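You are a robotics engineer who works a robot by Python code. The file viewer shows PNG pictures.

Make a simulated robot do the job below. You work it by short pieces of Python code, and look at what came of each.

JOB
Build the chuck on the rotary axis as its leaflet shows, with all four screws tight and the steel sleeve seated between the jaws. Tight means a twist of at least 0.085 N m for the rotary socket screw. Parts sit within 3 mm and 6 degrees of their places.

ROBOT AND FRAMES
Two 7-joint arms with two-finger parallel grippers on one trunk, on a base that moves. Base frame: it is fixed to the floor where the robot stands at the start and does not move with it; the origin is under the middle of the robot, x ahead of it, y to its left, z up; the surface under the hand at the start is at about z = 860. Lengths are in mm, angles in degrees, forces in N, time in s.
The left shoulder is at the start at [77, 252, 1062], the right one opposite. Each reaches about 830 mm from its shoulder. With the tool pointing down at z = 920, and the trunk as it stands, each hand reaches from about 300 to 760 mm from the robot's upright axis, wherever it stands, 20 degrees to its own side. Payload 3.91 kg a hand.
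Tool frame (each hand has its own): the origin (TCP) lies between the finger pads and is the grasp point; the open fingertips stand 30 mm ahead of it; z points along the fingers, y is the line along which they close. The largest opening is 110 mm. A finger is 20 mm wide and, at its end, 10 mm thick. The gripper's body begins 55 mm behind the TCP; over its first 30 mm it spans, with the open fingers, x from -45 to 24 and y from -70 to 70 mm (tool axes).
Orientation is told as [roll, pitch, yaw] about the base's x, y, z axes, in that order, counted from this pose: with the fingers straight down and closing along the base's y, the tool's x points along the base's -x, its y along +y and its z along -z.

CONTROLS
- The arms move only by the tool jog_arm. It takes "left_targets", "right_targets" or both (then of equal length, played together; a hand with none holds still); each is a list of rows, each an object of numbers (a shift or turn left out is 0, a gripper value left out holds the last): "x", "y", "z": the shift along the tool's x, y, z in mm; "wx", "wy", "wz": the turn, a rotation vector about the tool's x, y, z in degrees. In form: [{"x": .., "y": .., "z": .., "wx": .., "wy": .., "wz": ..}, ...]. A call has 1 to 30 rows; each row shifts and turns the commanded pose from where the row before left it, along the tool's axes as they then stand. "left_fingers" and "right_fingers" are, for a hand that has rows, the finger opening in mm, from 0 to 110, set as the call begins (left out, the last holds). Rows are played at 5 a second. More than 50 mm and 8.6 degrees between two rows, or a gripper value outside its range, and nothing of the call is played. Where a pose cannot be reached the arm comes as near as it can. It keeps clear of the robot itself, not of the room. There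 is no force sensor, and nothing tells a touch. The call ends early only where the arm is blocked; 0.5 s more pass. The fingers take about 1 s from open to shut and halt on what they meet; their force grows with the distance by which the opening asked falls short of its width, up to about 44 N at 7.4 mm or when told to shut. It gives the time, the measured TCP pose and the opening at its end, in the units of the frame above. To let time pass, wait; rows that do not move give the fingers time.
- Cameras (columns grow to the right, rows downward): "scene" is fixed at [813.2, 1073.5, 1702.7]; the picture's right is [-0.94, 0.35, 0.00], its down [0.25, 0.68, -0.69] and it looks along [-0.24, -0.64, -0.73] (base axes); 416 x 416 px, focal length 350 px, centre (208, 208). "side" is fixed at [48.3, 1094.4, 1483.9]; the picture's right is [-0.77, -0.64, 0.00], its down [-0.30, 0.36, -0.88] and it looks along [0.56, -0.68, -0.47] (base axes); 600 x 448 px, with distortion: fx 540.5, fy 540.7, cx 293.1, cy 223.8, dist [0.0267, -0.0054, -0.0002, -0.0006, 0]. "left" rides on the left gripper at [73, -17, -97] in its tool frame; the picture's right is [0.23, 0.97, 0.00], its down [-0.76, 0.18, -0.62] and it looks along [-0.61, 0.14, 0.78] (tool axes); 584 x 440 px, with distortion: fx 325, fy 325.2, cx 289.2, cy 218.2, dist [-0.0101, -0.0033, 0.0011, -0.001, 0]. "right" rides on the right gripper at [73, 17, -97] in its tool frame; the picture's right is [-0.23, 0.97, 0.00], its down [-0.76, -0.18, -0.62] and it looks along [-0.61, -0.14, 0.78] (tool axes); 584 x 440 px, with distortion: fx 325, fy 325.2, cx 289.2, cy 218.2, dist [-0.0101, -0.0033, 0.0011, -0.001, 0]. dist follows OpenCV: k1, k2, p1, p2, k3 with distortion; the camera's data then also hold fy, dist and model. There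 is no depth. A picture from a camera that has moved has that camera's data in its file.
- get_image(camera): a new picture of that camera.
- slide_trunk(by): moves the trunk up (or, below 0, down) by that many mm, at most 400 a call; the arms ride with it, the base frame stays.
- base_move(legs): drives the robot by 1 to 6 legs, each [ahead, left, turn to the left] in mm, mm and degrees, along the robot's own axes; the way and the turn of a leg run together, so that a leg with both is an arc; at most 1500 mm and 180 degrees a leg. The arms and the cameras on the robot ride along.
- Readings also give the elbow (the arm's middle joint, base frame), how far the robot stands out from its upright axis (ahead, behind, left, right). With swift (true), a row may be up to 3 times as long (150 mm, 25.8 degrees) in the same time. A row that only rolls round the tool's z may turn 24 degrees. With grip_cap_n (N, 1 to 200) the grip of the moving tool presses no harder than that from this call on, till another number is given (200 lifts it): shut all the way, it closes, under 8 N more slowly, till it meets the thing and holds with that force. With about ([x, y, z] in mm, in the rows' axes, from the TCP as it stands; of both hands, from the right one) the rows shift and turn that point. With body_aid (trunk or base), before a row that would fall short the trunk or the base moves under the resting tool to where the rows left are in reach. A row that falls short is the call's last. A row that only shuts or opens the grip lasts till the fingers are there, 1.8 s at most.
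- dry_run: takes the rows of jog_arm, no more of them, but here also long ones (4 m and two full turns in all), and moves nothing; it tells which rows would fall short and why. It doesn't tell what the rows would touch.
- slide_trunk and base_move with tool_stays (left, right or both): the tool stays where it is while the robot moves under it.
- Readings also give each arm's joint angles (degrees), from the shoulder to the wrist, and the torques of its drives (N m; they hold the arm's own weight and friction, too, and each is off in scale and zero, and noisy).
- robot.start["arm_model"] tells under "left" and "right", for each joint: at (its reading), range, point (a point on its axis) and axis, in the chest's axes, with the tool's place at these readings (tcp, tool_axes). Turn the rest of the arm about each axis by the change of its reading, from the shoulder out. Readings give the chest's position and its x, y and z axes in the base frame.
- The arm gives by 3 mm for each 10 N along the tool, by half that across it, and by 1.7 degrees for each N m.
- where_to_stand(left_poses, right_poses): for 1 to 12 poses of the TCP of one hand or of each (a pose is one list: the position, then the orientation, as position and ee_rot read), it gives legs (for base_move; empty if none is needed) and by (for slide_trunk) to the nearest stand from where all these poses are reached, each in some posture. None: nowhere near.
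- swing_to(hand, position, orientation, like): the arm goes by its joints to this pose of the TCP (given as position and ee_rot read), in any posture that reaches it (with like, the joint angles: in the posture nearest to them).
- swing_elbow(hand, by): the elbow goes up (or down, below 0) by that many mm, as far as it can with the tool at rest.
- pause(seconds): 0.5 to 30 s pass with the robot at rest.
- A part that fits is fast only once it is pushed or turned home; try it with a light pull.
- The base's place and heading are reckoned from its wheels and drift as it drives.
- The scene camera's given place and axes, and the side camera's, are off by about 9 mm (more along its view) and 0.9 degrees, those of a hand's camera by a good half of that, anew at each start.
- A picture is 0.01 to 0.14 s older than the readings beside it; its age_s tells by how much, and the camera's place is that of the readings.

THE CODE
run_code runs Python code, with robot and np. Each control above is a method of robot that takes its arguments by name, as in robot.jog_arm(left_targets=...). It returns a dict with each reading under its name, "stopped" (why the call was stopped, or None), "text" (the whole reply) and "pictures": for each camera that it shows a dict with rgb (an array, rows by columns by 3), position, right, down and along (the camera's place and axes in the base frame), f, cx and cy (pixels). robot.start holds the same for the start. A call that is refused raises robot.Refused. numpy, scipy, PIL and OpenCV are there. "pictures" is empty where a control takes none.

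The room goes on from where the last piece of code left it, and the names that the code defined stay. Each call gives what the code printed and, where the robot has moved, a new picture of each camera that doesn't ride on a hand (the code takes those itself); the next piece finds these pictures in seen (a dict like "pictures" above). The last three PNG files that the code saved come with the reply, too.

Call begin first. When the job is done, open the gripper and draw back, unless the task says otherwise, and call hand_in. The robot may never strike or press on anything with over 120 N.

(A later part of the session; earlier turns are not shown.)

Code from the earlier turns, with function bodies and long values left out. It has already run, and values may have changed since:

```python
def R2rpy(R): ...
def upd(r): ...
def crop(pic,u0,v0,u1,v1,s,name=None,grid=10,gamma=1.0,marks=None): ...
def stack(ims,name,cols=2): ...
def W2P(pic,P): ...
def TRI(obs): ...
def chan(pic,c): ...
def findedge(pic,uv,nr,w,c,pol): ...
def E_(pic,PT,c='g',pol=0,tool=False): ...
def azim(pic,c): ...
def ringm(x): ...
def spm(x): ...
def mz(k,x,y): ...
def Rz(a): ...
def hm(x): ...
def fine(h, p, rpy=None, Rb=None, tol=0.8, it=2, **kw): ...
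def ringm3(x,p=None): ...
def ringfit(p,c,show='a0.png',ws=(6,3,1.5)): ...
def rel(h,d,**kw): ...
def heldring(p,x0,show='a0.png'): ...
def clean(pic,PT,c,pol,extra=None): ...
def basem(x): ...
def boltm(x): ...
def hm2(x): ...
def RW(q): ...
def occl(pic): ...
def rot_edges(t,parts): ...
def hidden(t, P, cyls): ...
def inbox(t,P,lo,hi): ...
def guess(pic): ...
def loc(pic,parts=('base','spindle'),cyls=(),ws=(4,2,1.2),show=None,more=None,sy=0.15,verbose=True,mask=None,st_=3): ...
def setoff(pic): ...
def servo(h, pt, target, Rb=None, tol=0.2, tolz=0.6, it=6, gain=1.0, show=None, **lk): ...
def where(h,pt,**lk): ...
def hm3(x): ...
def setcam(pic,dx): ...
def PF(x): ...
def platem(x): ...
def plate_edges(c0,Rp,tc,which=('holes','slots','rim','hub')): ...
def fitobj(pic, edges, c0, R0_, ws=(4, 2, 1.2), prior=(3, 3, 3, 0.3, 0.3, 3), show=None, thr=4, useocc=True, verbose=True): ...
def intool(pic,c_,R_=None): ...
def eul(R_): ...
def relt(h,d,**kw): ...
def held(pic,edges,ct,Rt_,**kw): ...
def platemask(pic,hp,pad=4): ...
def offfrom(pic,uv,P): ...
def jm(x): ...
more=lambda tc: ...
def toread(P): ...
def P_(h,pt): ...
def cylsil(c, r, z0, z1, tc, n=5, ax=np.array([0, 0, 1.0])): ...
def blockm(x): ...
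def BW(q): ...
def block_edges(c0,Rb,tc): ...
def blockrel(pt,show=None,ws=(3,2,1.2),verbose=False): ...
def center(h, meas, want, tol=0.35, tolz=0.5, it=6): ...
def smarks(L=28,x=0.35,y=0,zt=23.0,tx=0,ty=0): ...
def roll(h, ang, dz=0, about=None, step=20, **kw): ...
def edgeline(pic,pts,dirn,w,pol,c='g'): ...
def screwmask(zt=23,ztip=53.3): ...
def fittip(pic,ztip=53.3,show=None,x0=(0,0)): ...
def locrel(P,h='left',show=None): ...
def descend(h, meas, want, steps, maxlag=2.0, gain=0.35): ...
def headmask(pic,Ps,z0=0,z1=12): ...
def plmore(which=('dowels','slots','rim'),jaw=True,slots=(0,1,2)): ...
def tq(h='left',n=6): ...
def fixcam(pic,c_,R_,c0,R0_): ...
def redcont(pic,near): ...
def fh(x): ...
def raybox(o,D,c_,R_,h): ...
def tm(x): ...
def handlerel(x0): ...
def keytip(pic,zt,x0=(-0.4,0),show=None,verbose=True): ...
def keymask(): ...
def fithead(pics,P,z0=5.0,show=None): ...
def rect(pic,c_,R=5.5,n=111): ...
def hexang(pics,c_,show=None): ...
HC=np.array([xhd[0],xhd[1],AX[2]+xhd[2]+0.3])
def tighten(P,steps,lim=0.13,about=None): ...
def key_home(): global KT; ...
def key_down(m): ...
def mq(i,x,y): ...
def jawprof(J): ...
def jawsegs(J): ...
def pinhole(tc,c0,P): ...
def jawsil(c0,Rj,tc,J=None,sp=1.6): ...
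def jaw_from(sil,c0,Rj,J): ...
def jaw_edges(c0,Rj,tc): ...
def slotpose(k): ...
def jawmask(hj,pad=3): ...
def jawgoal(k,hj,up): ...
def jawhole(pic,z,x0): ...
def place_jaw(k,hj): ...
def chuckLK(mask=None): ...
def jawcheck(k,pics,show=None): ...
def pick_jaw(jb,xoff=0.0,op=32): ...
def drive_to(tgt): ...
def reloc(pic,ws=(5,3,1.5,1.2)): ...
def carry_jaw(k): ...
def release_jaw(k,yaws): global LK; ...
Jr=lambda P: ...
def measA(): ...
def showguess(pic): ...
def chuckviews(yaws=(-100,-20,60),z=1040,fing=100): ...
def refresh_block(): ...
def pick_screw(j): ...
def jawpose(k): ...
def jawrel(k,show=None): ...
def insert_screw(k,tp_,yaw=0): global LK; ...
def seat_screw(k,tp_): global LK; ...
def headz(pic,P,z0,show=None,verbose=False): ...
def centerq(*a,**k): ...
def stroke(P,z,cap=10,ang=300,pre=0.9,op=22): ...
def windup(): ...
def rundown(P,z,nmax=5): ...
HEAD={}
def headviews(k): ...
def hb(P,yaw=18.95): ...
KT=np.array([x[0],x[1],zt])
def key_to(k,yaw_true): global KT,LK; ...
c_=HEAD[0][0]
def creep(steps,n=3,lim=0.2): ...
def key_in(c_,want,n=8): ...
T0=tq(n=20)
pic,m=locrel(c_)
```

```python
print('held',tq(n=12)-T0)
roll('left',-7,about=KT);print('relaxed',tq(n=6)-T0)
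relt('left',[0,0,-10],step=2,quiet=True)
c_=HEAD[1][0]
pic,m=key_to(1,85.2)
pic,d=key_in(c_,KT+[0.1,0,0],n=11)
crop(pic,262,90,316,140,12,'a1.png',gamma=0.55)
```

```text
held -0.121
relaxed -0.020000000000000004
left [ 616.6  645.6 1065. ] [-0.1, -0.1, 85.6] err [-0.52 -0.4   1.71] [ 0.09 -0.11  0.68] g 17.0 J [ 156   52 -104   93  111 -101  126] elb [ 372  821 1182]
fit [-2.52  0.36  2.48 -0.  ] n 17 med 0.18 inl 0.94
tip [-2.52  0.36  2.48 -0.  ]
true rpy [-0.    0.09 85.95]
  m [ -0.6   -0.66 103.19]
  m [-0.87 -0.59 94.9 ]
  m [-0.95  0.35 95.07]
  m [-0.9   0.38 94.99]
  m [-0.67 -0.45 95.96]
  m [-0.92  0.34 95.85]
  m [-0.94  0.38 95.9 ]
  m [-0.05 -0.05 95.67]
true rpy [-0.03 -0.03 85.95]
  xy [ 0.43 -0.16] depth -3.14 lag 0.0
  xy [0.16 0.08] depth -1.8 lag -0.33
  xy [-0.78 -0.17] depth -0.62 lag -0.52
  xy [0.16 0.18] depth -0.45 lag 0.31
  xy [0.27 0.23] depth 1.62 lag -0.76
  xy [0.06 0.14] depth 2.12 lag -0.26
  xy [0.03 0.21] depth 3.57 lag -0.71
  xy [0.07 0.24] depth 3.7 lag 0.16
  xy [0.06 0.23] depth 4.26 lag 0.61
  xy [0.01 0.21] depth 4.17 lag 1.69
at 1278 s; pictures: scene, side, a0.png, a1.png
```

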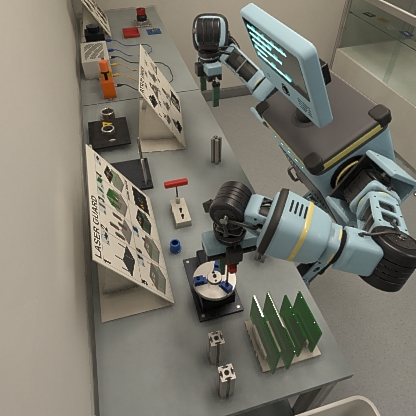

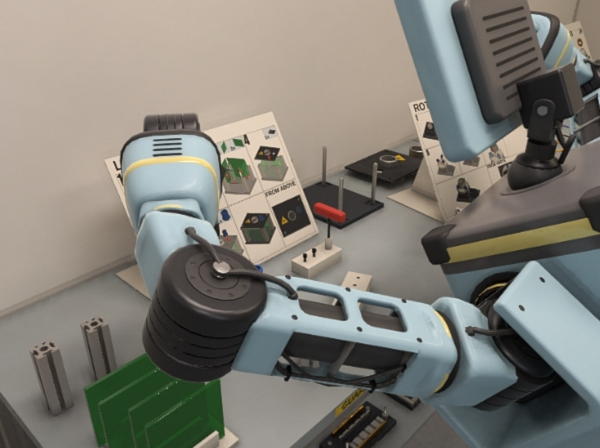

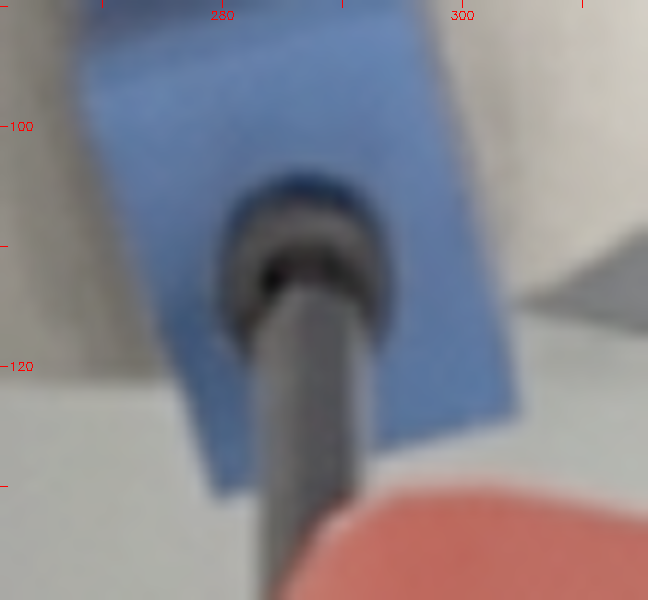

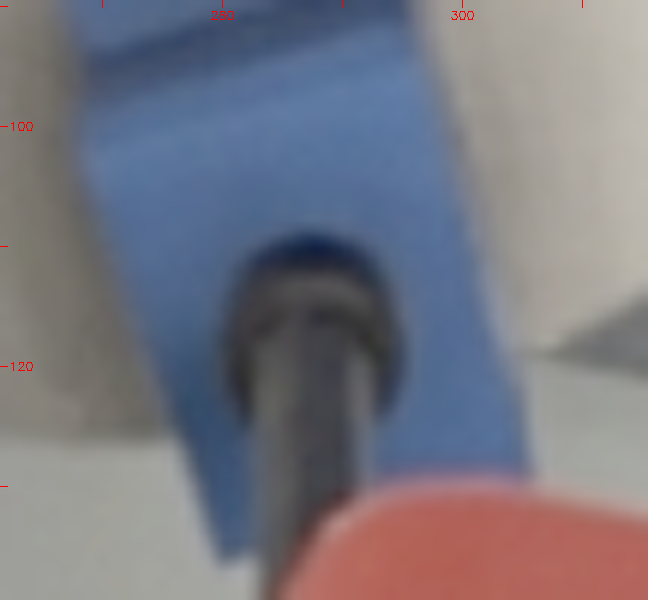

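```python
T0=tq(n=16);print('T0',T0)
pic,t=tighten(c_,[6]*3+[5]*16,lim=0.14)
crop(pic,262,90,316,140,12,'a0.png',gamma=0.55)
```

```text
T0 0.064
6 torque -0.016 xy [0.3  0.25] depth 4.2 yaw 80.0 g 17.0
12 torque -0.111 xy [0.2  0.02] depth 4.2 yaw 74.2 g 17.0
18 torque -0.111 xy [ 0.02 -0.13] depth 3.57 yaw 68.2 g 17.0
23 torque -0.06 xy [ 0.08 -0.17] depth 3.69 yaw 63.0 g 17.0
28 torque -0.064 xy [ 0.04 -0.24] depth 3.47 yaw 58.2 g 17.0
33 torque -0.089 xy [ 0.11 -0.14] depth 3.54 yaw 52.9 g 17.0
38 torque -0.103 xy [ 0.02 -0.26] depth 3.61 yaw 48.2 g 17.0
43 torque -0.095 xy [ 0.06 -0.21] depth 3.64 yaw 42.9 g 17.0
48 torque -0.117 xy [ 0.08 -0.28] depth 3.55 yaw 38.1 g 17.0
53 torque -0.084 xy [ 0.06 -0.34] depth 3.56 yaw 33.1 g 17.0
58 torque -0.084 xy [ 0.05 -0.38] depth 3.61 yaw 28.2 g 17.0
63 torque -0.086 xy [ 0.09 -0.38] depth 3.53 yaw 23.1 g 17.0
68 torque -0.1 xy [-0.01 -0.43] depth 3.52 yaw 18.1 g 17.0
73 torque -0.097 xy [-0.1  -0.48] depth 3.58 yaw 13.0 g 17.0
78 torque -0.097 xy [-0.22 -0.41] depth 3.56 yaw 7.8 g 17.0
83 torque -0.088 xy [-0.18 -0.38] depth 3.7 yaw 2.7 g 17.0
88 torque -0.117 xy [-0.23 -0.39] depth 3.76 yaw -1.9 g 17.0
93 torque -0.097 xy [-0.29 -0.38] depth 3.66 yaw -7.1 g 17.0
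98 torque -0.084 xy [-0.26 -0.42] depth 3.77 yaw -12.2 g 17.0
at 1404 s; pictures: scene, side, a0.png
```

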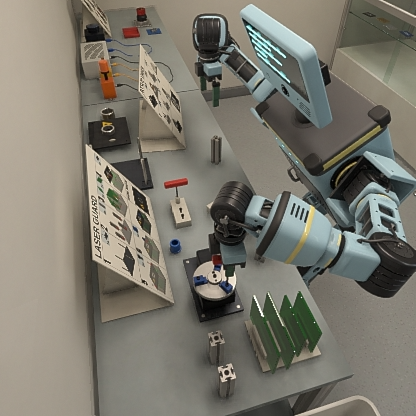

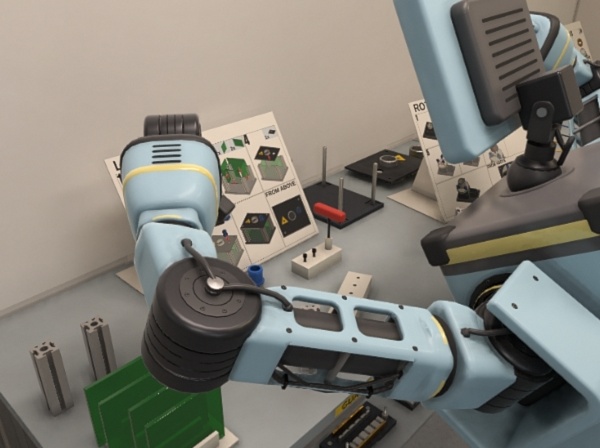

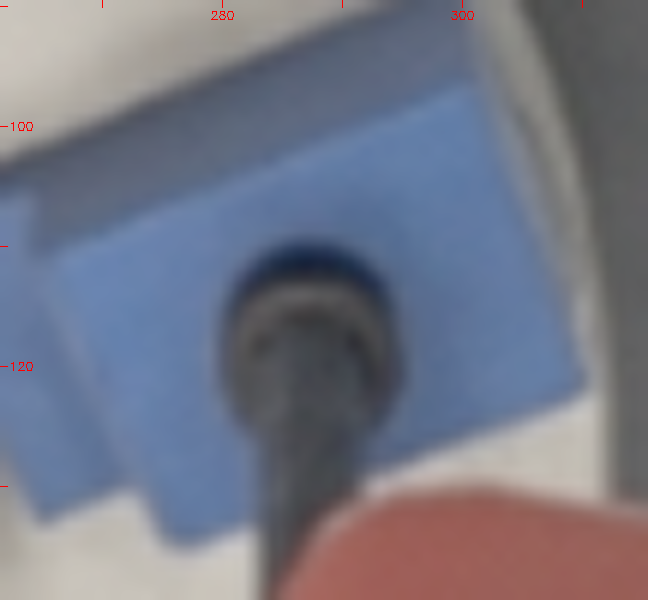

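```python
def creep2(steps,n=5,lim=0.2):
    tot=0;out=[];raw=[]
    for a_ in steps:
        r=roll('left',a_);tot+=a_
        v=[r['left_joint torques'][6]]+[upd(robot.pause(seconds=0.5))['left_joint torques'][6] for i in range(n)]
        pic,m=locrel(c_);raw.append(v)
        I=pic['rgb'].astype(float);out.append(float(np.mean(v))-T0)
        print(round(tot,2),'T',round(out[-1],3),np.round(np.array(v)-T0,2),'xy',(m-KT)[:2],'d',round(KT[2]-m[2],2),'yaw',round(R2rpy(pic['true'][1])[2],2),'J7',r['left_joint angles'][6])
        PICS.append((out[-1],pic))
        if len(out)>1 and -(out[-1]+out[-2])/2>lim: break
    print('mean by time',np.round(np.mean(raw,0)-T0,3))
PICS=[]
roll('left',-4,about=KT)
creep2([0.01,1,0.5,0.5,0.5,0.5,0.5,0.5,0.4,0.4,0.4,0.4,0.4,0.4],lim=0.16)
```

```text
0.01 T -0.007 [ 0.01 -0.   -0.02  0.02 -0.03 -0.  ] xy [-0.31 -0.39] d 3.69 yaw -8.41 J7 33.4
1.01 T -0.031 [-0.07 -0.04 -0.02  0.02 -0.   -0.05] xy [-0.23 -0.37] d 3.8 yaw -9.23 J7 32.8
1.51 T -0.022 [-0.03 -0.04 -0.03 -0.02  0.01 -0.  ] xy [-0.37 -0.3 ] d 3.63 yaw -9.78 J7 32.5
2.01 T -0.007 [-0.07 -0.    0.02 -0.03  0.06 -0.  ] xy [-0.36 -0.41] d 3.72 yaw -10.35 J7 31.6
2.51 T -0.024 [-0.02 -0.03 -0.02 -0.04  0.01 -0.02] xy [-0.34 -0.39] d 3.73 yaw -10.84 J7 31.2
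3.01 T -0.054 [-0.1  -0.04 -0.02 -0.06 -0.06 -0.02] xy [-0.3  -0.39] d 3.78 yaw -11.29 J7 30.9
3.51 T -0.076 [-0.15 -0.09 -0.05 -0.08 -0.06 -0.  ] xy [-0.32 -0.36] d 3.79 yaw -11.72 J7 30.4
4.01 T -0.089 [-0.09 -0.08 -0.12 -0.08 -0.08 -0.06] xy [-0.39 -0.4 ] d 3.72 yaw -12.07 J7 29.7
4.41 T -0.107 [-0.19 -0.12 -0.08 -0.1  -0.04 -0.09] xy [-0.33 -0.36] d 3.79 yaw -12.45 J7 29.7
4.81 T -0.087 [-0.15 -0.06 -0.12 -0.06 -0.05 -0.06] xy [-0.34 -0.35] d 3.79 yaw -12.78 J7 29.4
5.21 T -0.121 [-0.06 -0.16 -0.11 -0.13 -0.1  -0.14] xy [-0.33 -0.37] d 3.82 yaw -13.07 J7 29.2
5.61 T -0.107 [-0.16 -0.16 -0.08 -0.1  -0.08 -0.04] xy [-0.38 -0.3 ] d 3.77 yaw -13.74 J7 28.8
6.01 T -0.106 [-0.18 -0.12 -0.12 -0.06 -0.06 -0.07] xy [-0.38 -0.31] d 3.76 yaw -14.05 J7 28.3
6.41 T -0.091 [-0.11 -0.07 -0.08 -0.07 -0.11 -0.08] xy [-0.36 -0.34] d 3.79 yaw -14.38 J7 27.8
mean by time [-0.1  -0.08 -0.07 -0.06 -0.05 -0.05]
at 1449 s; pictures: scene, side
```

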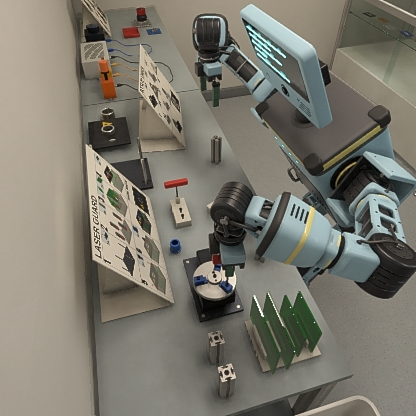

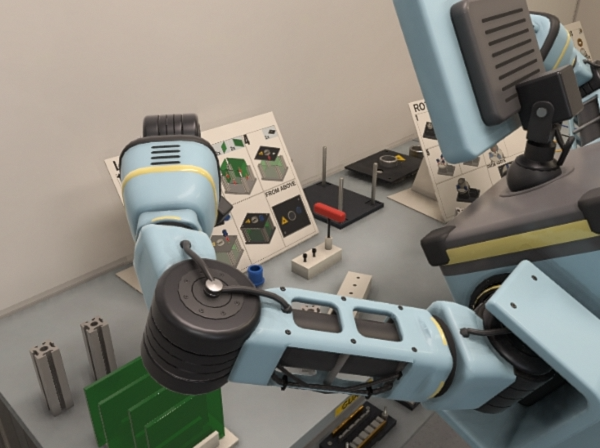

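```python
def series(steps,n=4,about=None):
    raw=[]
    for a_ in steps:
        r=roll('left',a_,about=about)
        raw.append([r['left_joint torques'][6]]+[upd(robot.pause(seconds=0.5))['left_joint torques'][6] for i in range(n)])
    return np.array(raw)
L1=series([2]*8);print(np.round(L1-T0,2));print('load',np.round(L1.mean(0)-T0,3))
pic,m=locrel(c_);print(m-KT,R2rpy(pic['true'][1]));YEND={1:R2rpy(pic['true'][1])[2]}
roll('left',-7,about=KT);relt('left',[0,0,-12],step=2,quiet=True)
F1=series([2]*16);print('free',np.round(F1.mean(0)-T0,3),F1.std(0))
pic,m=locrel(c_);print(m-KT,R2rpy(pic['true'][1]))
crop(pic,262,80,316,140,12,'a0.png',gamma=0.55)
```

```text
[[-0.32 -0.29 -0.26 -0.27 -0.24]
 [-0.32 -0.28 -0.27 -0.2  -0.18]
 [-0.29 -0.32 -0.28 -0.24 -0.26]
 [-0.34 -0.33 -0.35 -0.31 -0.2 ]
 [-0.32 -0.3  -0.32 -0.26 -0.31]
 [-0.33 -0.2  -0.26 -0.25 -0.26]
 [-0.34 -0.28 -0.3  -0.28 -0.3 ]
 [-0.36 -0.32 -0.3  -0.34 -0.24]]
load [-0.33 -0.29 -0.3  -0.27 -0.25]
[-0.24 -0.51 -3.91] [  0.08   0.25 -29.93]
free [-0.01  0.01 -0.    0.   -0.  ] [0.03 0.02 0.03 0.02 0.02]
[-0.33  0.39  6.59] [ -0.     0.05 -55.47]
at 1511 s; pictures: scene, side, a0.png
```

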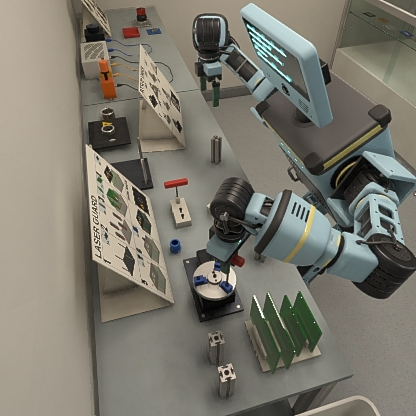

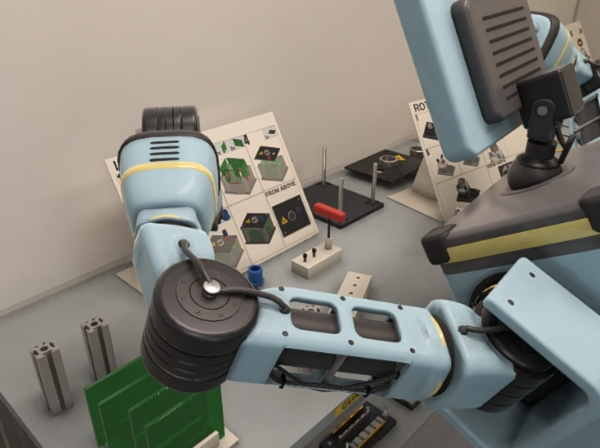

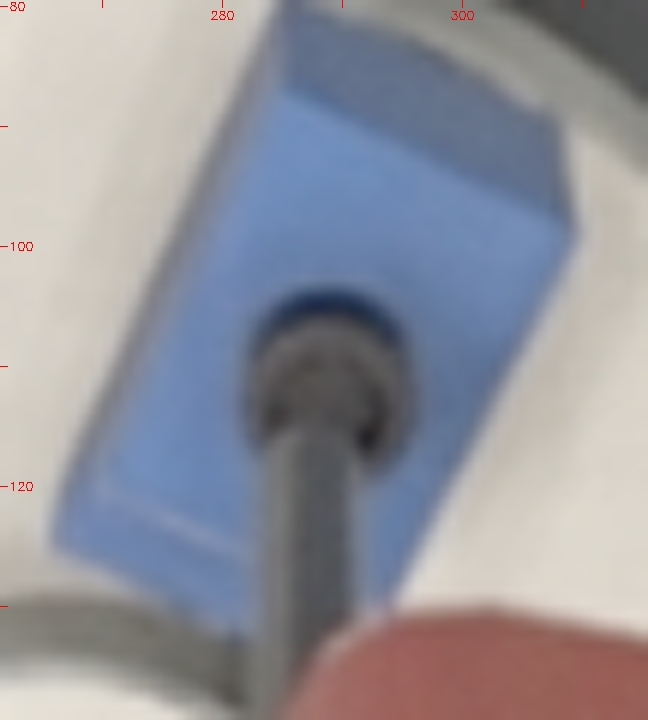

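```python
c_=HEAD[2][0]
pic,m=key_to(2,58.7)
pic,d=key_in(c_,KT+[0.1,0,0],n=11)
crop(pic,262,90,316,140,12,'a1.png',gamma=0.55)
```

```text
left [ 610.4  572.6 1065.1] [-0.2, 0.1, 58.6] err [-0.6   0.51  1.84] [-0.19 -0.12  0.18] g 17.0 J [ 156   44 -104   96  115  -98  109] elb [ 394  789 1200]
fit [ 0.02 -0.85  2.53  0.14] n 17 med 0.04 inl 0.94
tip [ 0.02 -0.85  2.53  0.14]
true rpy [-0.07  0.19 58.96]
  m [ -0.5   -0.19 103.74]
  m [-1.    0.57 95.14]
  m [-0.33  0.39 94.77]
  m [ 0.76 -1.27 94.58]
  m [ 0.73 -1.29 94.65]
  m [-0.95 -0.75 95.89]
  m [-0.93  0.29 95.56]
  m [-0.89  0.36 95.52]
true rpy [-0.26  0.14 59.  ]
  xy [-0.42  0.24] depth -3.0 lag 0.0
  xy [ 0.68 -1.15] depth -1.24 lag -0.76
  xy [-1.54 -0.3 ] depth -1.29 lag 0.29
  xy [0.22 0.18] depth 0.21 lag -0.21
  xy [0.21 0.18] depth 0.25 lag 0.75
  xy [-0.13  0.37] depth 0.44 lag 1.56
  xy [-1.49 -0.24] depth 3.88 lag -0.88
  xy [-1.33 -0.32] depth 3.74 lag 0.26
  xy [-0.85 -0.49] depth 3.84 lag 1.16
  xy [-0.84 -0.47] depth 3.9 lag 2.1
at 1524 s; pictures: scene, side, a0.png, a1.png
```

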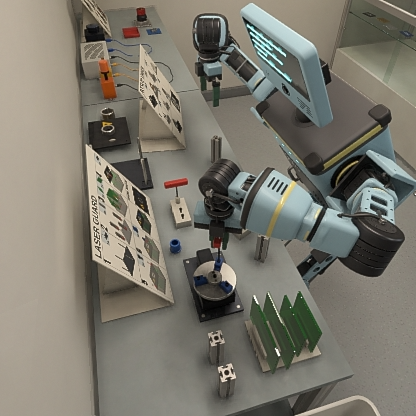

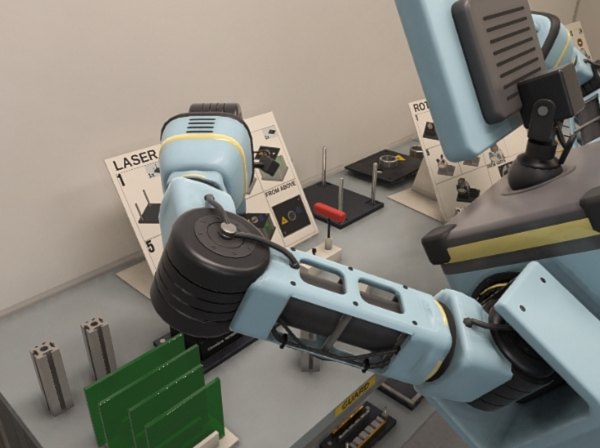

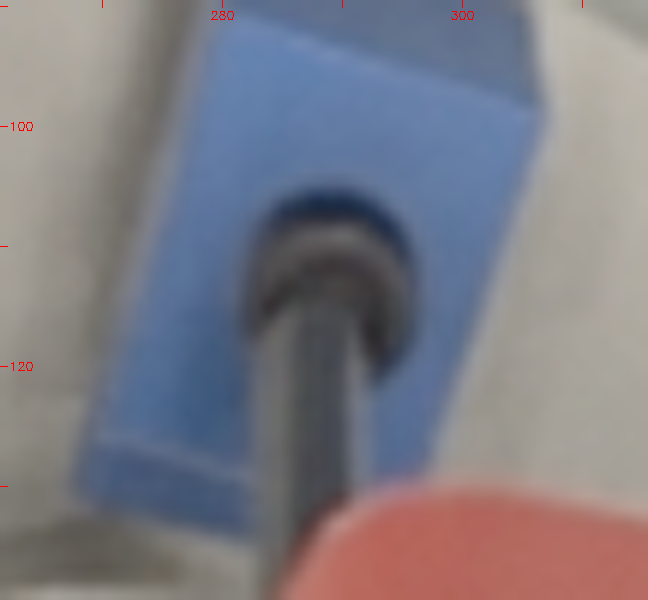

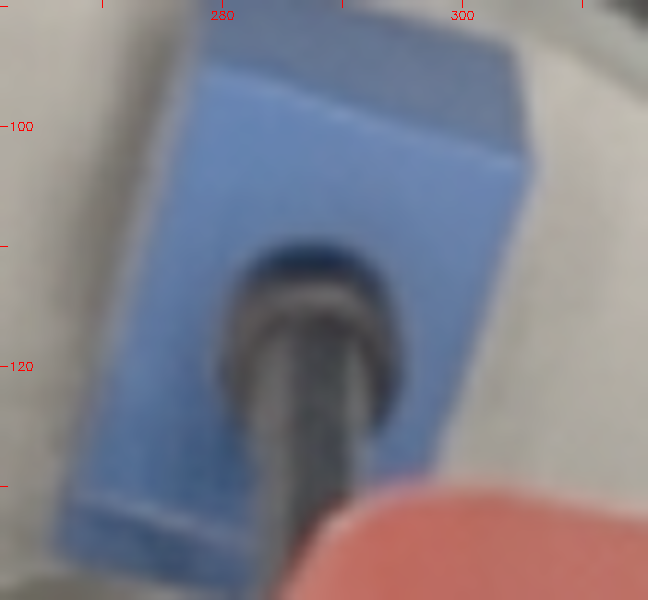

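```python
pic,m=locrel(c_);print(m);KT[:2]=(m[:2]+np.array([-0.9,-0.3]))/2
T0=tq(n=12);print('T0',T0)
def tighten2(c_,nmax=40,lim=0.2,about=None):
    hist=[];tot=0
    for i in range(nmax):
        v=series([2],n=2,about=about)[0]-T0;hist.append(v.mean());tot+=2
        if i%5==4:
            pic,m=locrel(c_);print(tot,np.round(hist[-5:],3),'xy',(m-KT)[:2],'d',round(KT[2]-m[2],2),'yaw',round(R2rpy(pic['true'][1])[2],1))
            if KT[2]-m[2]<2.3: print('key rises');break
        if len(hist)>=2 and -np.mean(hist[-2:])>lim: break
    pic,m=locrel(c_);print('end',tot,np.round(hist[-5:],3),'yaw',round(R2rpy(pic['true'][1])[2],1));return hist
h=tighten2(c_,nmax=30,about=KT)
```

```text
[-1.31 -0.36 88.65]
T0 0.074
10 [-0.02 -0.02 -0.02 -0.01 -0.05] xy [-0.12  0.17] d 3.5 yaw 49.3
20 [-0.05 -0.13 -0.13 -0.19 -0.17] xy [-0.09  0.04] d 3.63 yaw 39.7
30 [-0.19 -0.19 -0.17 -0.17 -0.2 ] xy [-0.1   0.31] d 3.78 yaw 30.1
end 32 [-0.19 -0.17 -0.17 -0.2  -0.21] yaw 27.8
at 1554 s; pictures: scene, side
```

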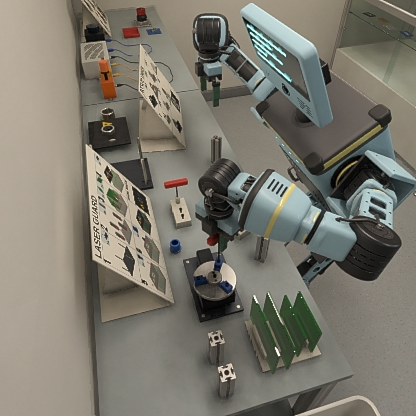

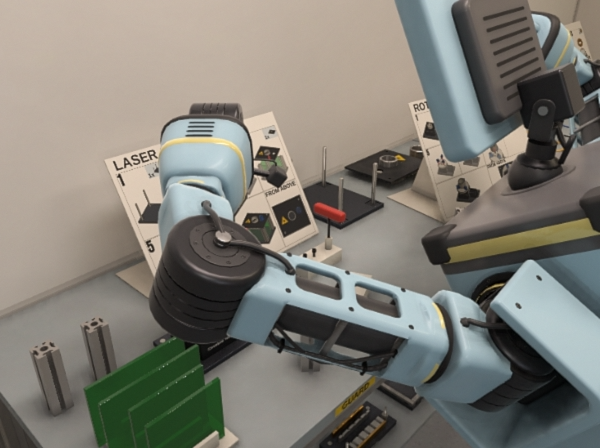

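```python
h=tighten2(c_,nmax=12,lim=0.25,about=KT)
pic,m=locrel(c_);YEND[2]=R2rpy(pic['true'][1])[2]
roll('left',-8,about=KT);print('relaxed',tq(n=6)-T0)
relt('left',[0,0,-12],step=2,quiet=True)
pic,m=locrel(c_);print(m-KT,R2rpy(pic['true'][1]))
crop(pic,262,80,316,140,12,'a0.png',gamma=0.55);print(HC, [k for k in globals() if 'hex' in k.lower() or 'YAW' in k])
```

```text
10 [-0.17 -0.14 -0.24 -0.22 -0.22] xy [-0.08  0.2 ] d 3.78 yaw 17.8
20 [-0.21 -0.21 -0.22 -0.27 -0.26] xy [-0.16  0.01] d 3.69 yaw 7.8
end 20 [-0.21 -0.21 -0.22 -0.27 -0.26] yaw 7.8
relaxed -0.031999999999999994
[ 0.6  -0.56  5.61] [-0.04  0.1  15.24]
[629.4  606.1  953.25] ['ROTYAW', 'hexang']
at 1575 s; pictures: scene, side, a0.png
```

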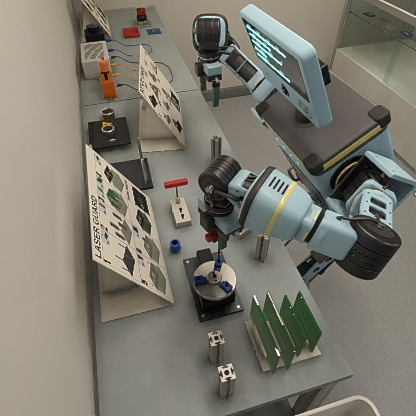

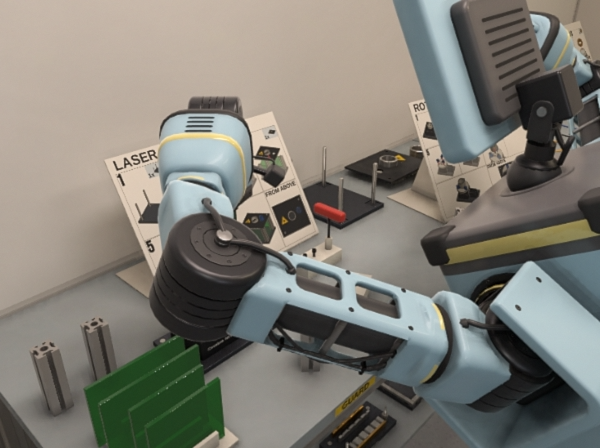

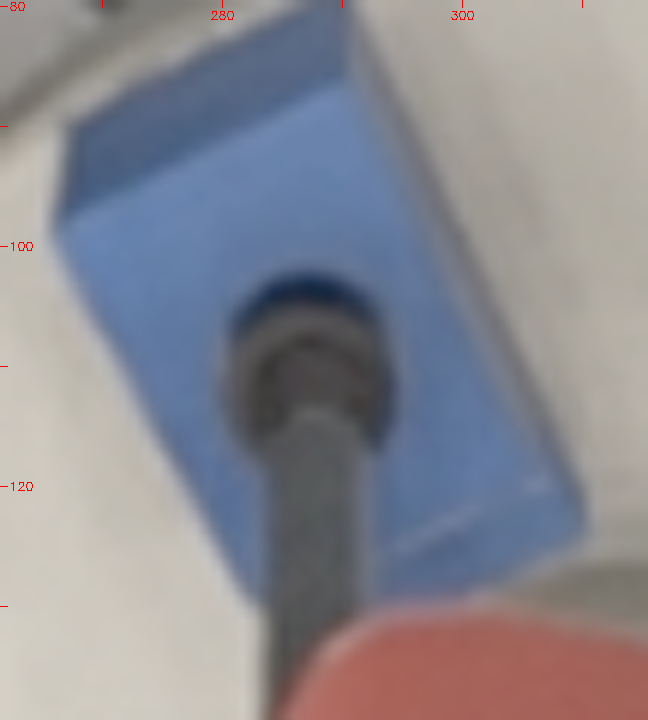

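```python
ims=[];good=[]
for k in range(3):
    for p in HEAD[k][2]:
        u,v=W2P(p,HC)[0]
        if 20<u<560 and 20<v<420:
            I=rect(p,HC);hx=hexang([p],HC)
            print(k,int(u),int(v),hx)
            u=int(u);v=int(v);ims.append(crop(p,u-16,v-16,u+16,v+16,7,gamma=0.45,grid=0));good.append(p)
stack(ims,'a1.png',6)
```

```text
0 343 207 [(np.float64(47.5), np.float64(2.18)), (np.float64(45.5), np.float64(1.76)), (np.float64(41.5), np.float64(1.27))]
0 376 150 [(np.float64(41.5), np.float64(2.01)), (np.float64(39.7), np.float64(2.02)), (np.float64(36.3), np.float64(1.27))]
0 346 82 [(np.float64(44.6), np.float64(1.55)), (np.float64(34.4), np.float64(0.95)), (np.float64(24.9), np.float64(0.74))]
0 259 66 [(np.float64(58.9), np.float64(0.8)), (np.float64(1.5), np.float64(0.77)), (np.float64(5.6), np.float64(0.58))]
0 200 123 [(np.float64(41.6), np.float64(2.12)), (np.float64(39.5), np.float64(1.6)), (np.float64(31.4), np.float64(0.76))]
0 213 190 [(np.float64(24.4), np.float64(0.77)), (np.float64(25.6), np.float64(1.03)), (np.float64(22.3), np.float64(0.94))]
1 309 66 [(np.float64(51.4), np.float64(0.48)), (np.float64(10.6), np.float64(0.2)), (np.float64(18.9), np.float64(0.63))]
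1 224 88 [(np.float64(46.4), np.float64(2.13)), (np.float64(29.1), np.float64(0.2)), (np.float64(16.2), np.float64(0.75))]
1 198 157 [(np.float64(55.7), np.float64(0.06)), (np.float64(5.4), np.float64(0.07)), (np.float64(25.0), np.float64(0.03))]
1 235 211 [(np.float64(47.6), np.float64(2.59)), (np.float64(47.4), np.float64(2.31)), (np.float64(47.4), np.float64(1.16))]
1 298 224 [(np.float64(45.0), np.float64(1.48)), (np.float64(44.3), np.float64(1.32)), (np.float64(40.9), np.float64(0.65))]
1 356 195 [(np.float64(19.5), np.float64(0.49)), (np.float64(13.0), np.float64(0.38)), (np.float64(57.6), np.float64(0.28))]
2 217 193 [(np.float64(35.3), np.float64(1.14)), (np.float64(37.1), np.float64(0.9)), (np.float64(37.2), np.float64(1.34))]
2 274 223 [(np.float64(40.1), np.float64(1.15)), (np.float64(43.9), np.float64(1.26)), (np.float64(47.0), np.float64(0.83))]
2 337 212 [(np.float64(49.2), np.float64(1.48)), (np.float64(46.3), np.float64(1.36)), (np.float64(43.1), np.float64(0.64))]
2 375 160 [(np.float64(45.1), np.float64(1.06)), (np.float64(42.7), np.float64(0.87)), (np.float64(32.9), np.float64(0.39))]
2 353 91 [(np.float64(51.7), np.float64(2.16)), (np.float64(52.3), np.float64(2.14)), (np.float64(59.1), np.float64(0.96))]
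2 271 65 [(np.float64(50.7), np.float64(1.47)), (np.float64(51.4), np.float64(1.5)), (np.float64(52.2), np.float64(1.14))]
at 1575 s; pictures: a1.png
```

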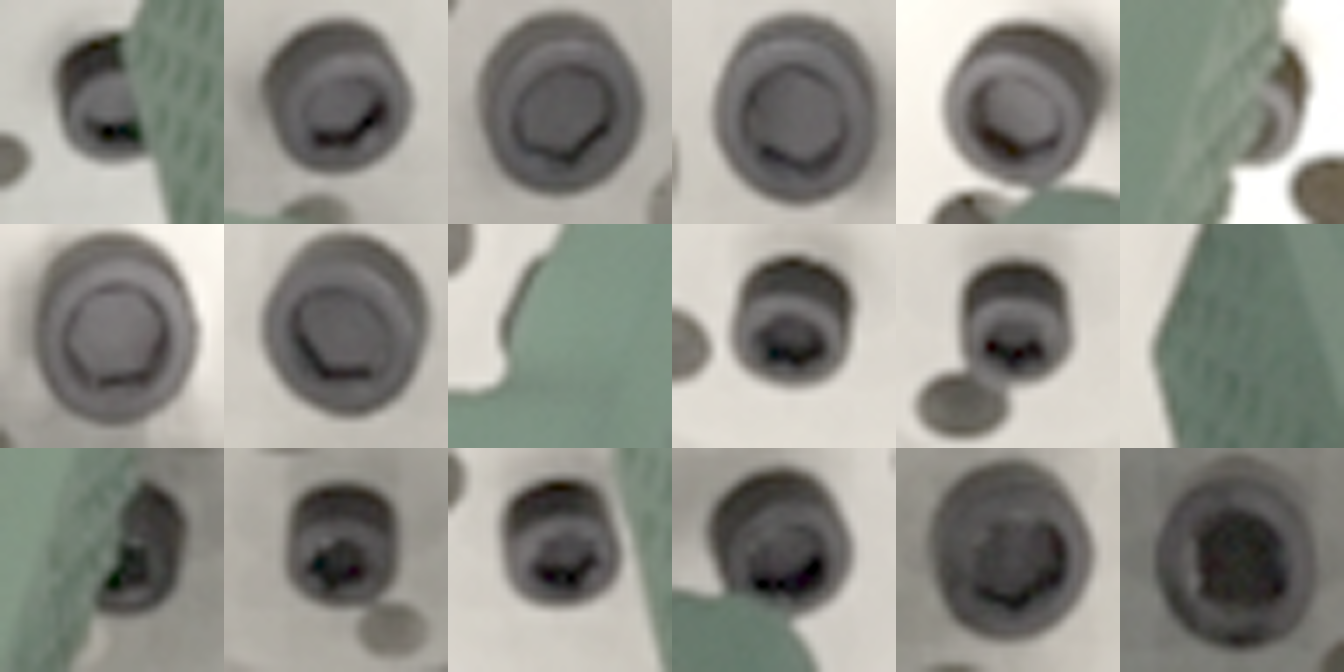

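```python
HEAD[3]=(HC.copy(),46.,[])
c_=HEAD[3][0]
pic,m=key_to(3,76)
x=keytip(pic,KT[2],x0=KT[:2],show='a1.png');print(x,KT)
```

```text
left [ 634.6  606.7 1057. ] [0.0, 0.0, 76.0] err [-0.52 -0.72  1.63] [0.   0.   0.28] g 17.0 J [ 156   45 -108   90  113  -97  119] elb [ 392  794 1195]
fit [-2.36  0.4   2.46  0.01] n 16 med 0.01 inl 1.0
tip [-2.36  0.4   2.46  0.01]
true rpy [ 0.02 -0.1  76.51]
  m [ -0.98   0.12 103.91]
  m [-1.19  0.31 95.68]
  m [-1.22 -0.74 94.75]
  m [-1.13 -0.83 94.99]
  m [-1.2  -0.78 95.19]
  m [-1.2  -0.76 95.2 ]
  m [-1.35  0.32 95.26]
  m [-1.39  0.33 95.36]
true rpy [ 0.02 -0.14 76.32]
fit [ 1.02 -0.43  2.3  -0.13] n 18 med 0.2 inl 1.0
[ 1.02 -0.43  2.3  -0.13] [-1.11 -0.33 92.52]
at 1581 s; pictures: scene, side, a0.png, a1.png
```

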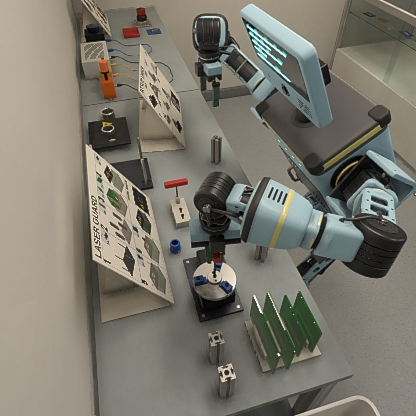

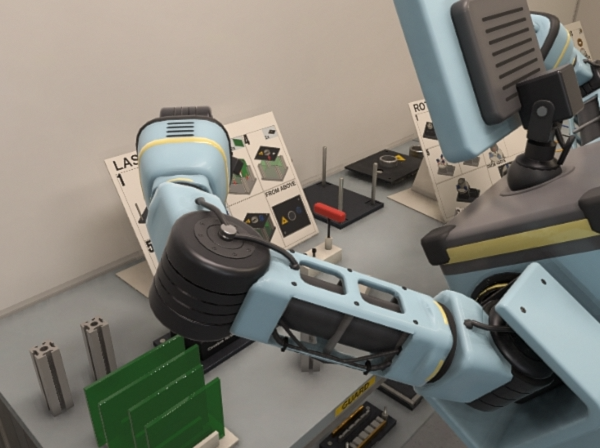

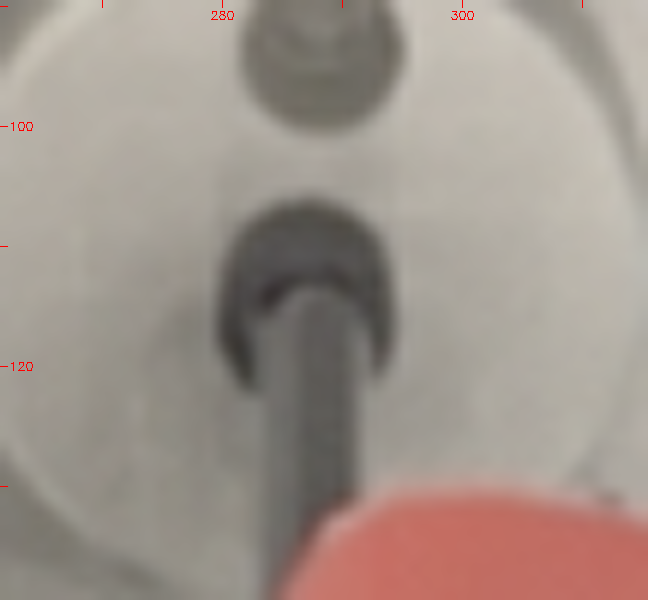

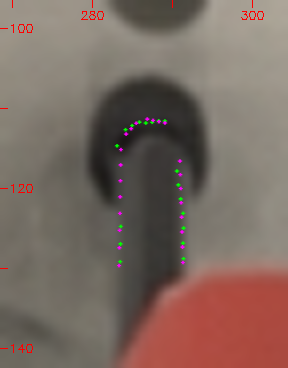

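```python
KT[:2]=[-0.7,0.15]
pic,d=key_in(c_,KT,n=11)
crop(pic,262,90,316,140,12,'a1.png',gamma=0.55)
if d>2.7:
    pic,m=locrel(c_);KT[:2]=(m[:2]+KT[:2])/2
    T0=tq(n=12);print('T0',T0)
    h=tighten2(c_,nmax=12,lim=0.19,about=KT)
```

```text
xy [-0.68  0.18] depth -2.83 lag 0.0
  xy [-0.42 -0.81] depth -1.33 lag -0.5
  xy [-0.49 -0.78] depth -0.57 lag -0.27
  xy [-0.49 -0.79] depth -0.43 lag 0.6
  xy [-0.46 -0.81] depth -0.29 lag 1.46
  xy [-0.47 -0.78] depth -0.32 lag 2.49
at 1584 s; pictures: scene, side, a1.png
```

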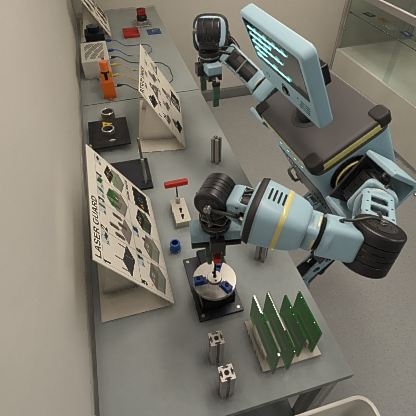

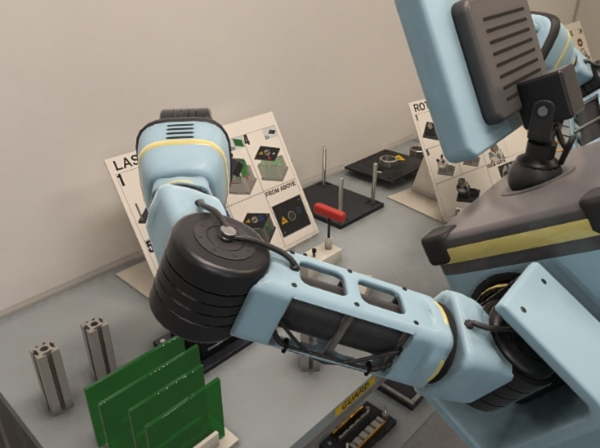

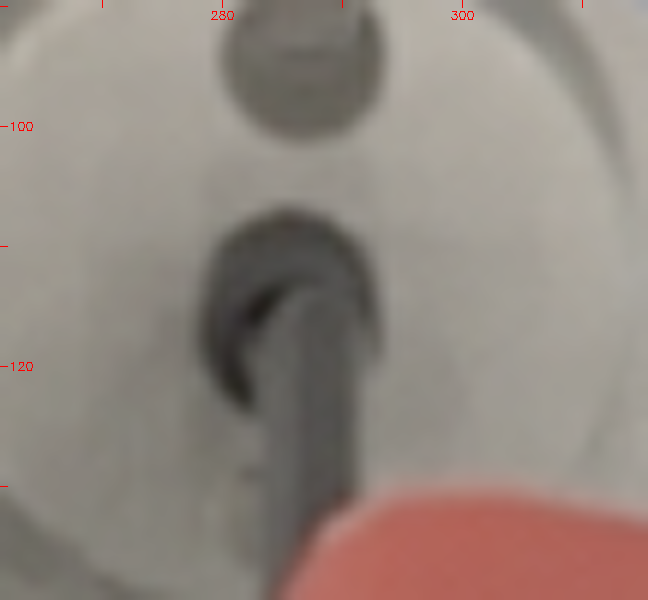

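```python
for att in range(3):
    relt('left',[0,0,-4.5],step=2,quiet=True)
    pic,m=center('left',lambda:locrel(c_),KT+[0.1,0.1,1.2],tol=.25,tolz=0.7,it=8)
    pic,d=key_in(c_,KT+[0.1,0.1,0],n=10)
    if d>2.5: break
crop(pic,262,90,316,140,12,'a1.png',gamma=0.55)
```

```text
m [-0.48  0.38 94.44]
  m [-0.26 -0.49 93.84]
  m [-0.43  0.48 94.31]
  xy [0.17 0.23] depth -1.76 lag 0.0
  xy [ 0.34 -0.61] depth -0.53 lag -0.24
  xy [-0.01 -0.51] depth 0.44 lag -0.2
  xy [-0.05  0.14] depth 1.95 lag -0.71
  xy [0.03 0.06] depth 3.18 lag -0.95
  xy [-0.08  0.08] depth 2.99 lag 0.25
  xy [-0.07  0.08] depth 3.1 lag 1.14
  xy [-0.08  0.06] depth 3.14 lag 2.1
at 1589 s; pictures: scene, side, a1.png
```

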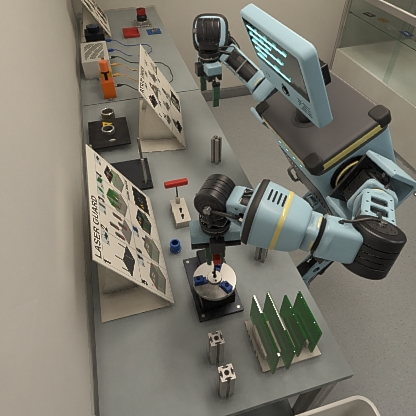

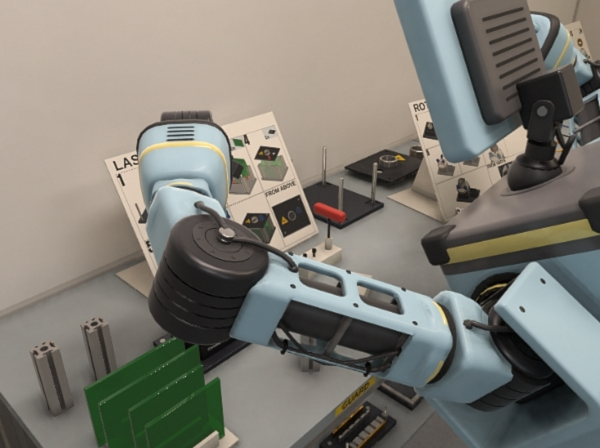

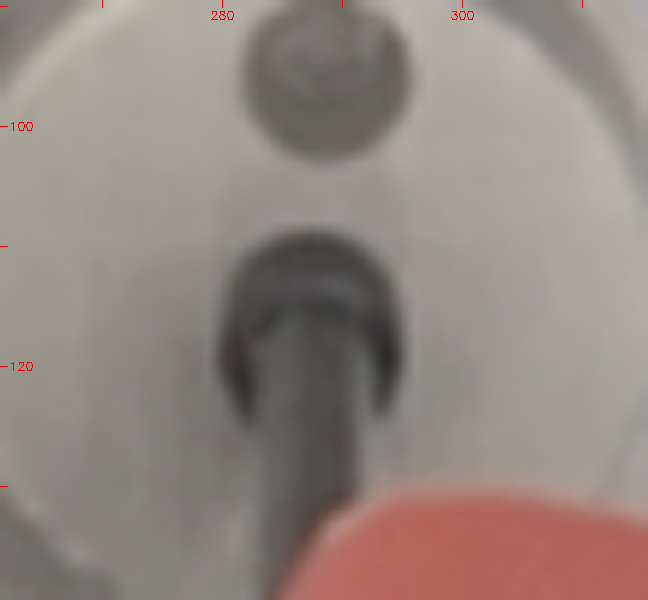

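```python
pic,m=locrel(c_);KT[:2]=m[:2]
T0=tq(n=12);print('T0',T0)
h=tighten2(c_,nmax=12,lim=0.19,about=KT)
```

```text
T0 0.079
10 [-0.03 -0.01 -0.04 -0.03 -0.23] xy [0.18 0.1 ] d 3.41 yaw 67.2
end 12 [-0.01 -0.04 -0.03 -0.23 -0.25] yaw 65.2
at 1604 s; pictures: scene, side
```

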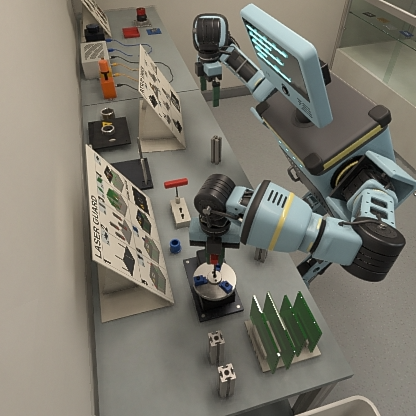

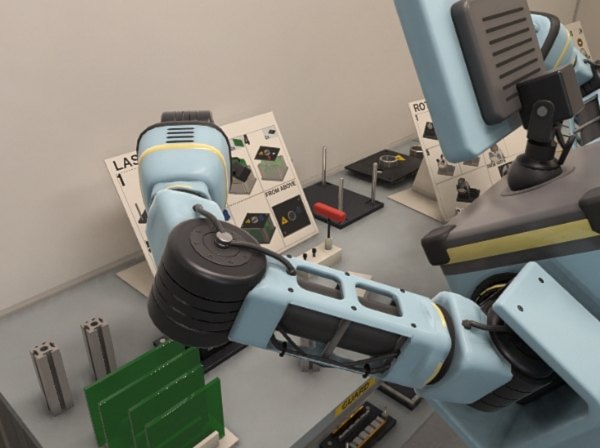

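```python
roll('left',-8,about=KT)
relt('left',[0,0,-12],step=2,quiet=True)
c_=HEAD[0][0]
pic,m=key_to(0,38)
for att in range(3):
    pic,d=key_in(c_,KT+[0.2,0,0],n=11)
    if d>2.7: break
    relt('left',[0,0,-4.5],step=2,quiet=True)
    pic,m=center('left',lambda:locrel(c_),KT+[0.2,0.,1.2],tol=.25,tolz=0.7,it=8)
crop(pic,262,90,316,140,12,'a1.png',gamma=0.55)
if d>2.7:
    pic,m=locrel(c_);KT[:2]=(m[:2]+KT[:2])/2
    T0=tq(n=12);print('T0',T0)
    h=tighten2(c_,nmax=10,lim=0.19,about=KT)
```

```text
left [ 676.2  602.6 1065.8] [-0.1, 0.0, 38.3] err [-1.94 -1.33  2.39] [-0.08 -0.06  0.58] g 17.0 J [ 152   39 -104   78  111 -100   76] elb [ 425  763 1191]
fit [-3.11  0.6   2.62  0.01] n 12 med 0.09 inl 0.92
tip [-3.11  0.6   2.62  0.01]
true rpy [ 0.02 -0.   38.56]
  m [ -1.81   0.62 104.1 ]
  m [-0.74 -0.4  94.02]
  m [-0.48  0.62 95.51]
  m [-0.44  0.2  95.8 ]
  m [-0.39  0.17 94.56]
  m [-0.34  0.11 95.29]
  m [-0.36  0.19 95.42]
  m [-0.36  0.19 95.42]
true rpy [ 0.09  0.11 38.83]
  xy [ 0.11 -0.12] depth -2.87 lag 0.0
  xy [ 0.21 -0.07] depth -0.97 lag -0.9
  xy [-0.   0.1] depth -0.01 lag -0.86
  xy [-0.02  0.1 ] depth -0.0 lag 0.14
  xy [-0.47 -0.32] depth 1.64 lag -0.51
  xy [-0.37  0.07] depth 2.52 lag -0.39
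  xy [-0.45  0.1 ] depth 3.52 lag -0.39
  xy [-0.44  0.07] depth 3.65 lag 0.48
  xy [-0.35  0.01] depth 4.21 lag 0.92
  xy [-0.36  0.  ] depth 4.28 lag 1.85
T0 0.07
10 [-0.03 -0.03 -0.05 -0.05 -0.11] xy [-0.06  0.39] d 3.99 yaw 29.0
end 16 [-0.05 -0.11 -0.15 -0.19 -0.21] yaw 23.1
at 1634 s; pictures: scene, side, a0.png, a1.png
```

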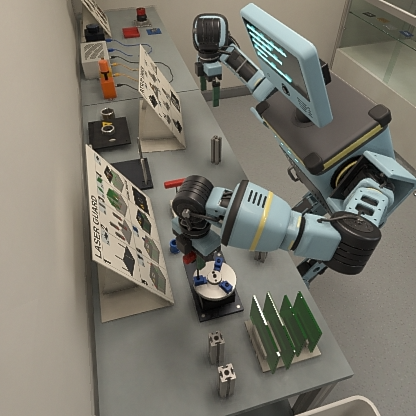

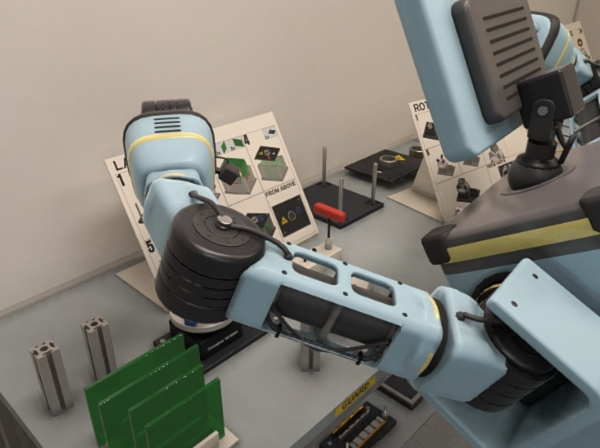

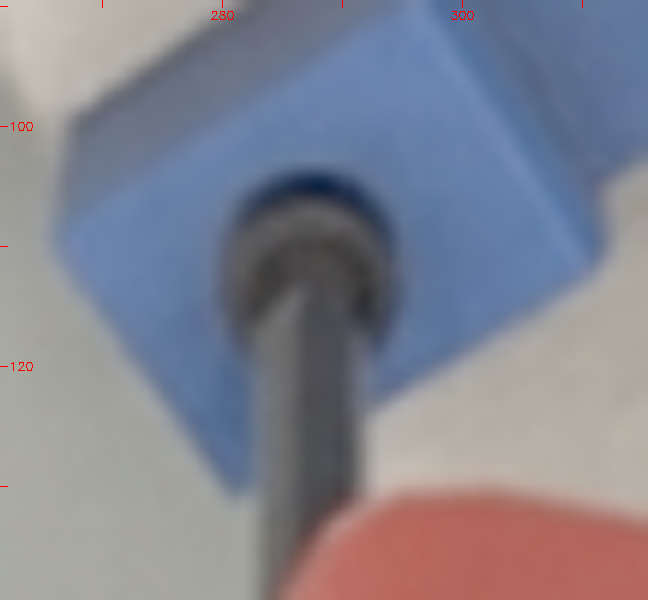

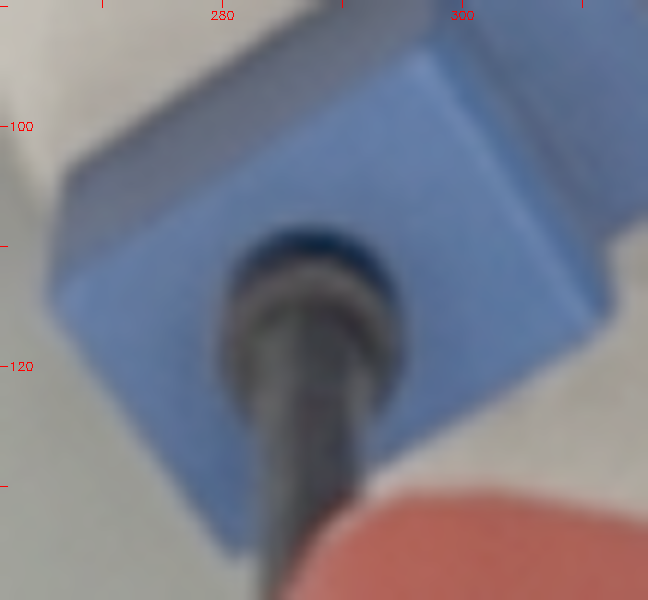

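```python
roll('left',-8,about=KT)
relt('left',[0,0,-12],step=2,quiet=True)
KT[:2]=[-0.65,0.1]
pic,m,lag=key_home();print(KT,m,lag)
crop(pic,262,85,316,140,12,'a1.png',gamma=0.7)
```

```text
fit [-0.92 -0.01  2.42 -0.13] n 22 med 0.11 inl 1.0
  m [ -0.31   5.55 145.87]
  m [-1.13 -0.6  96.34]
  m [-0.23  0.04 95.05]
  m [-0.14  0.16 95.  ]
  m [-0.98 -0.45 96.02]
  m [-1.62  0.23 94.83]
  m [-0.97 -0.55 95.54]
  xy [-0.64  0.21] depth -1.96 lag 0.47 t7 0.1 g 17.0
  xy [-0.8   0.27] depth -0.23 lag 0.24 t7 0.08 g 17.0
  xy [-0.11  0.8 ] depth 1.57 lag -0.05 t7 0.1 g 17.0
  xy [0.34 0.52] depth 2.19 lag 0.82 t7 0.04 g 17.0
  xy [0.56 0.41] depth 4.62 lag -0.11 t7 0.04 g 17.0
[-0.92 -0.01 92.52] [-0.36  0.4  87.9 ] -0.10852526996316669
at 1647 s; pictures: scene, side, a1.png
```

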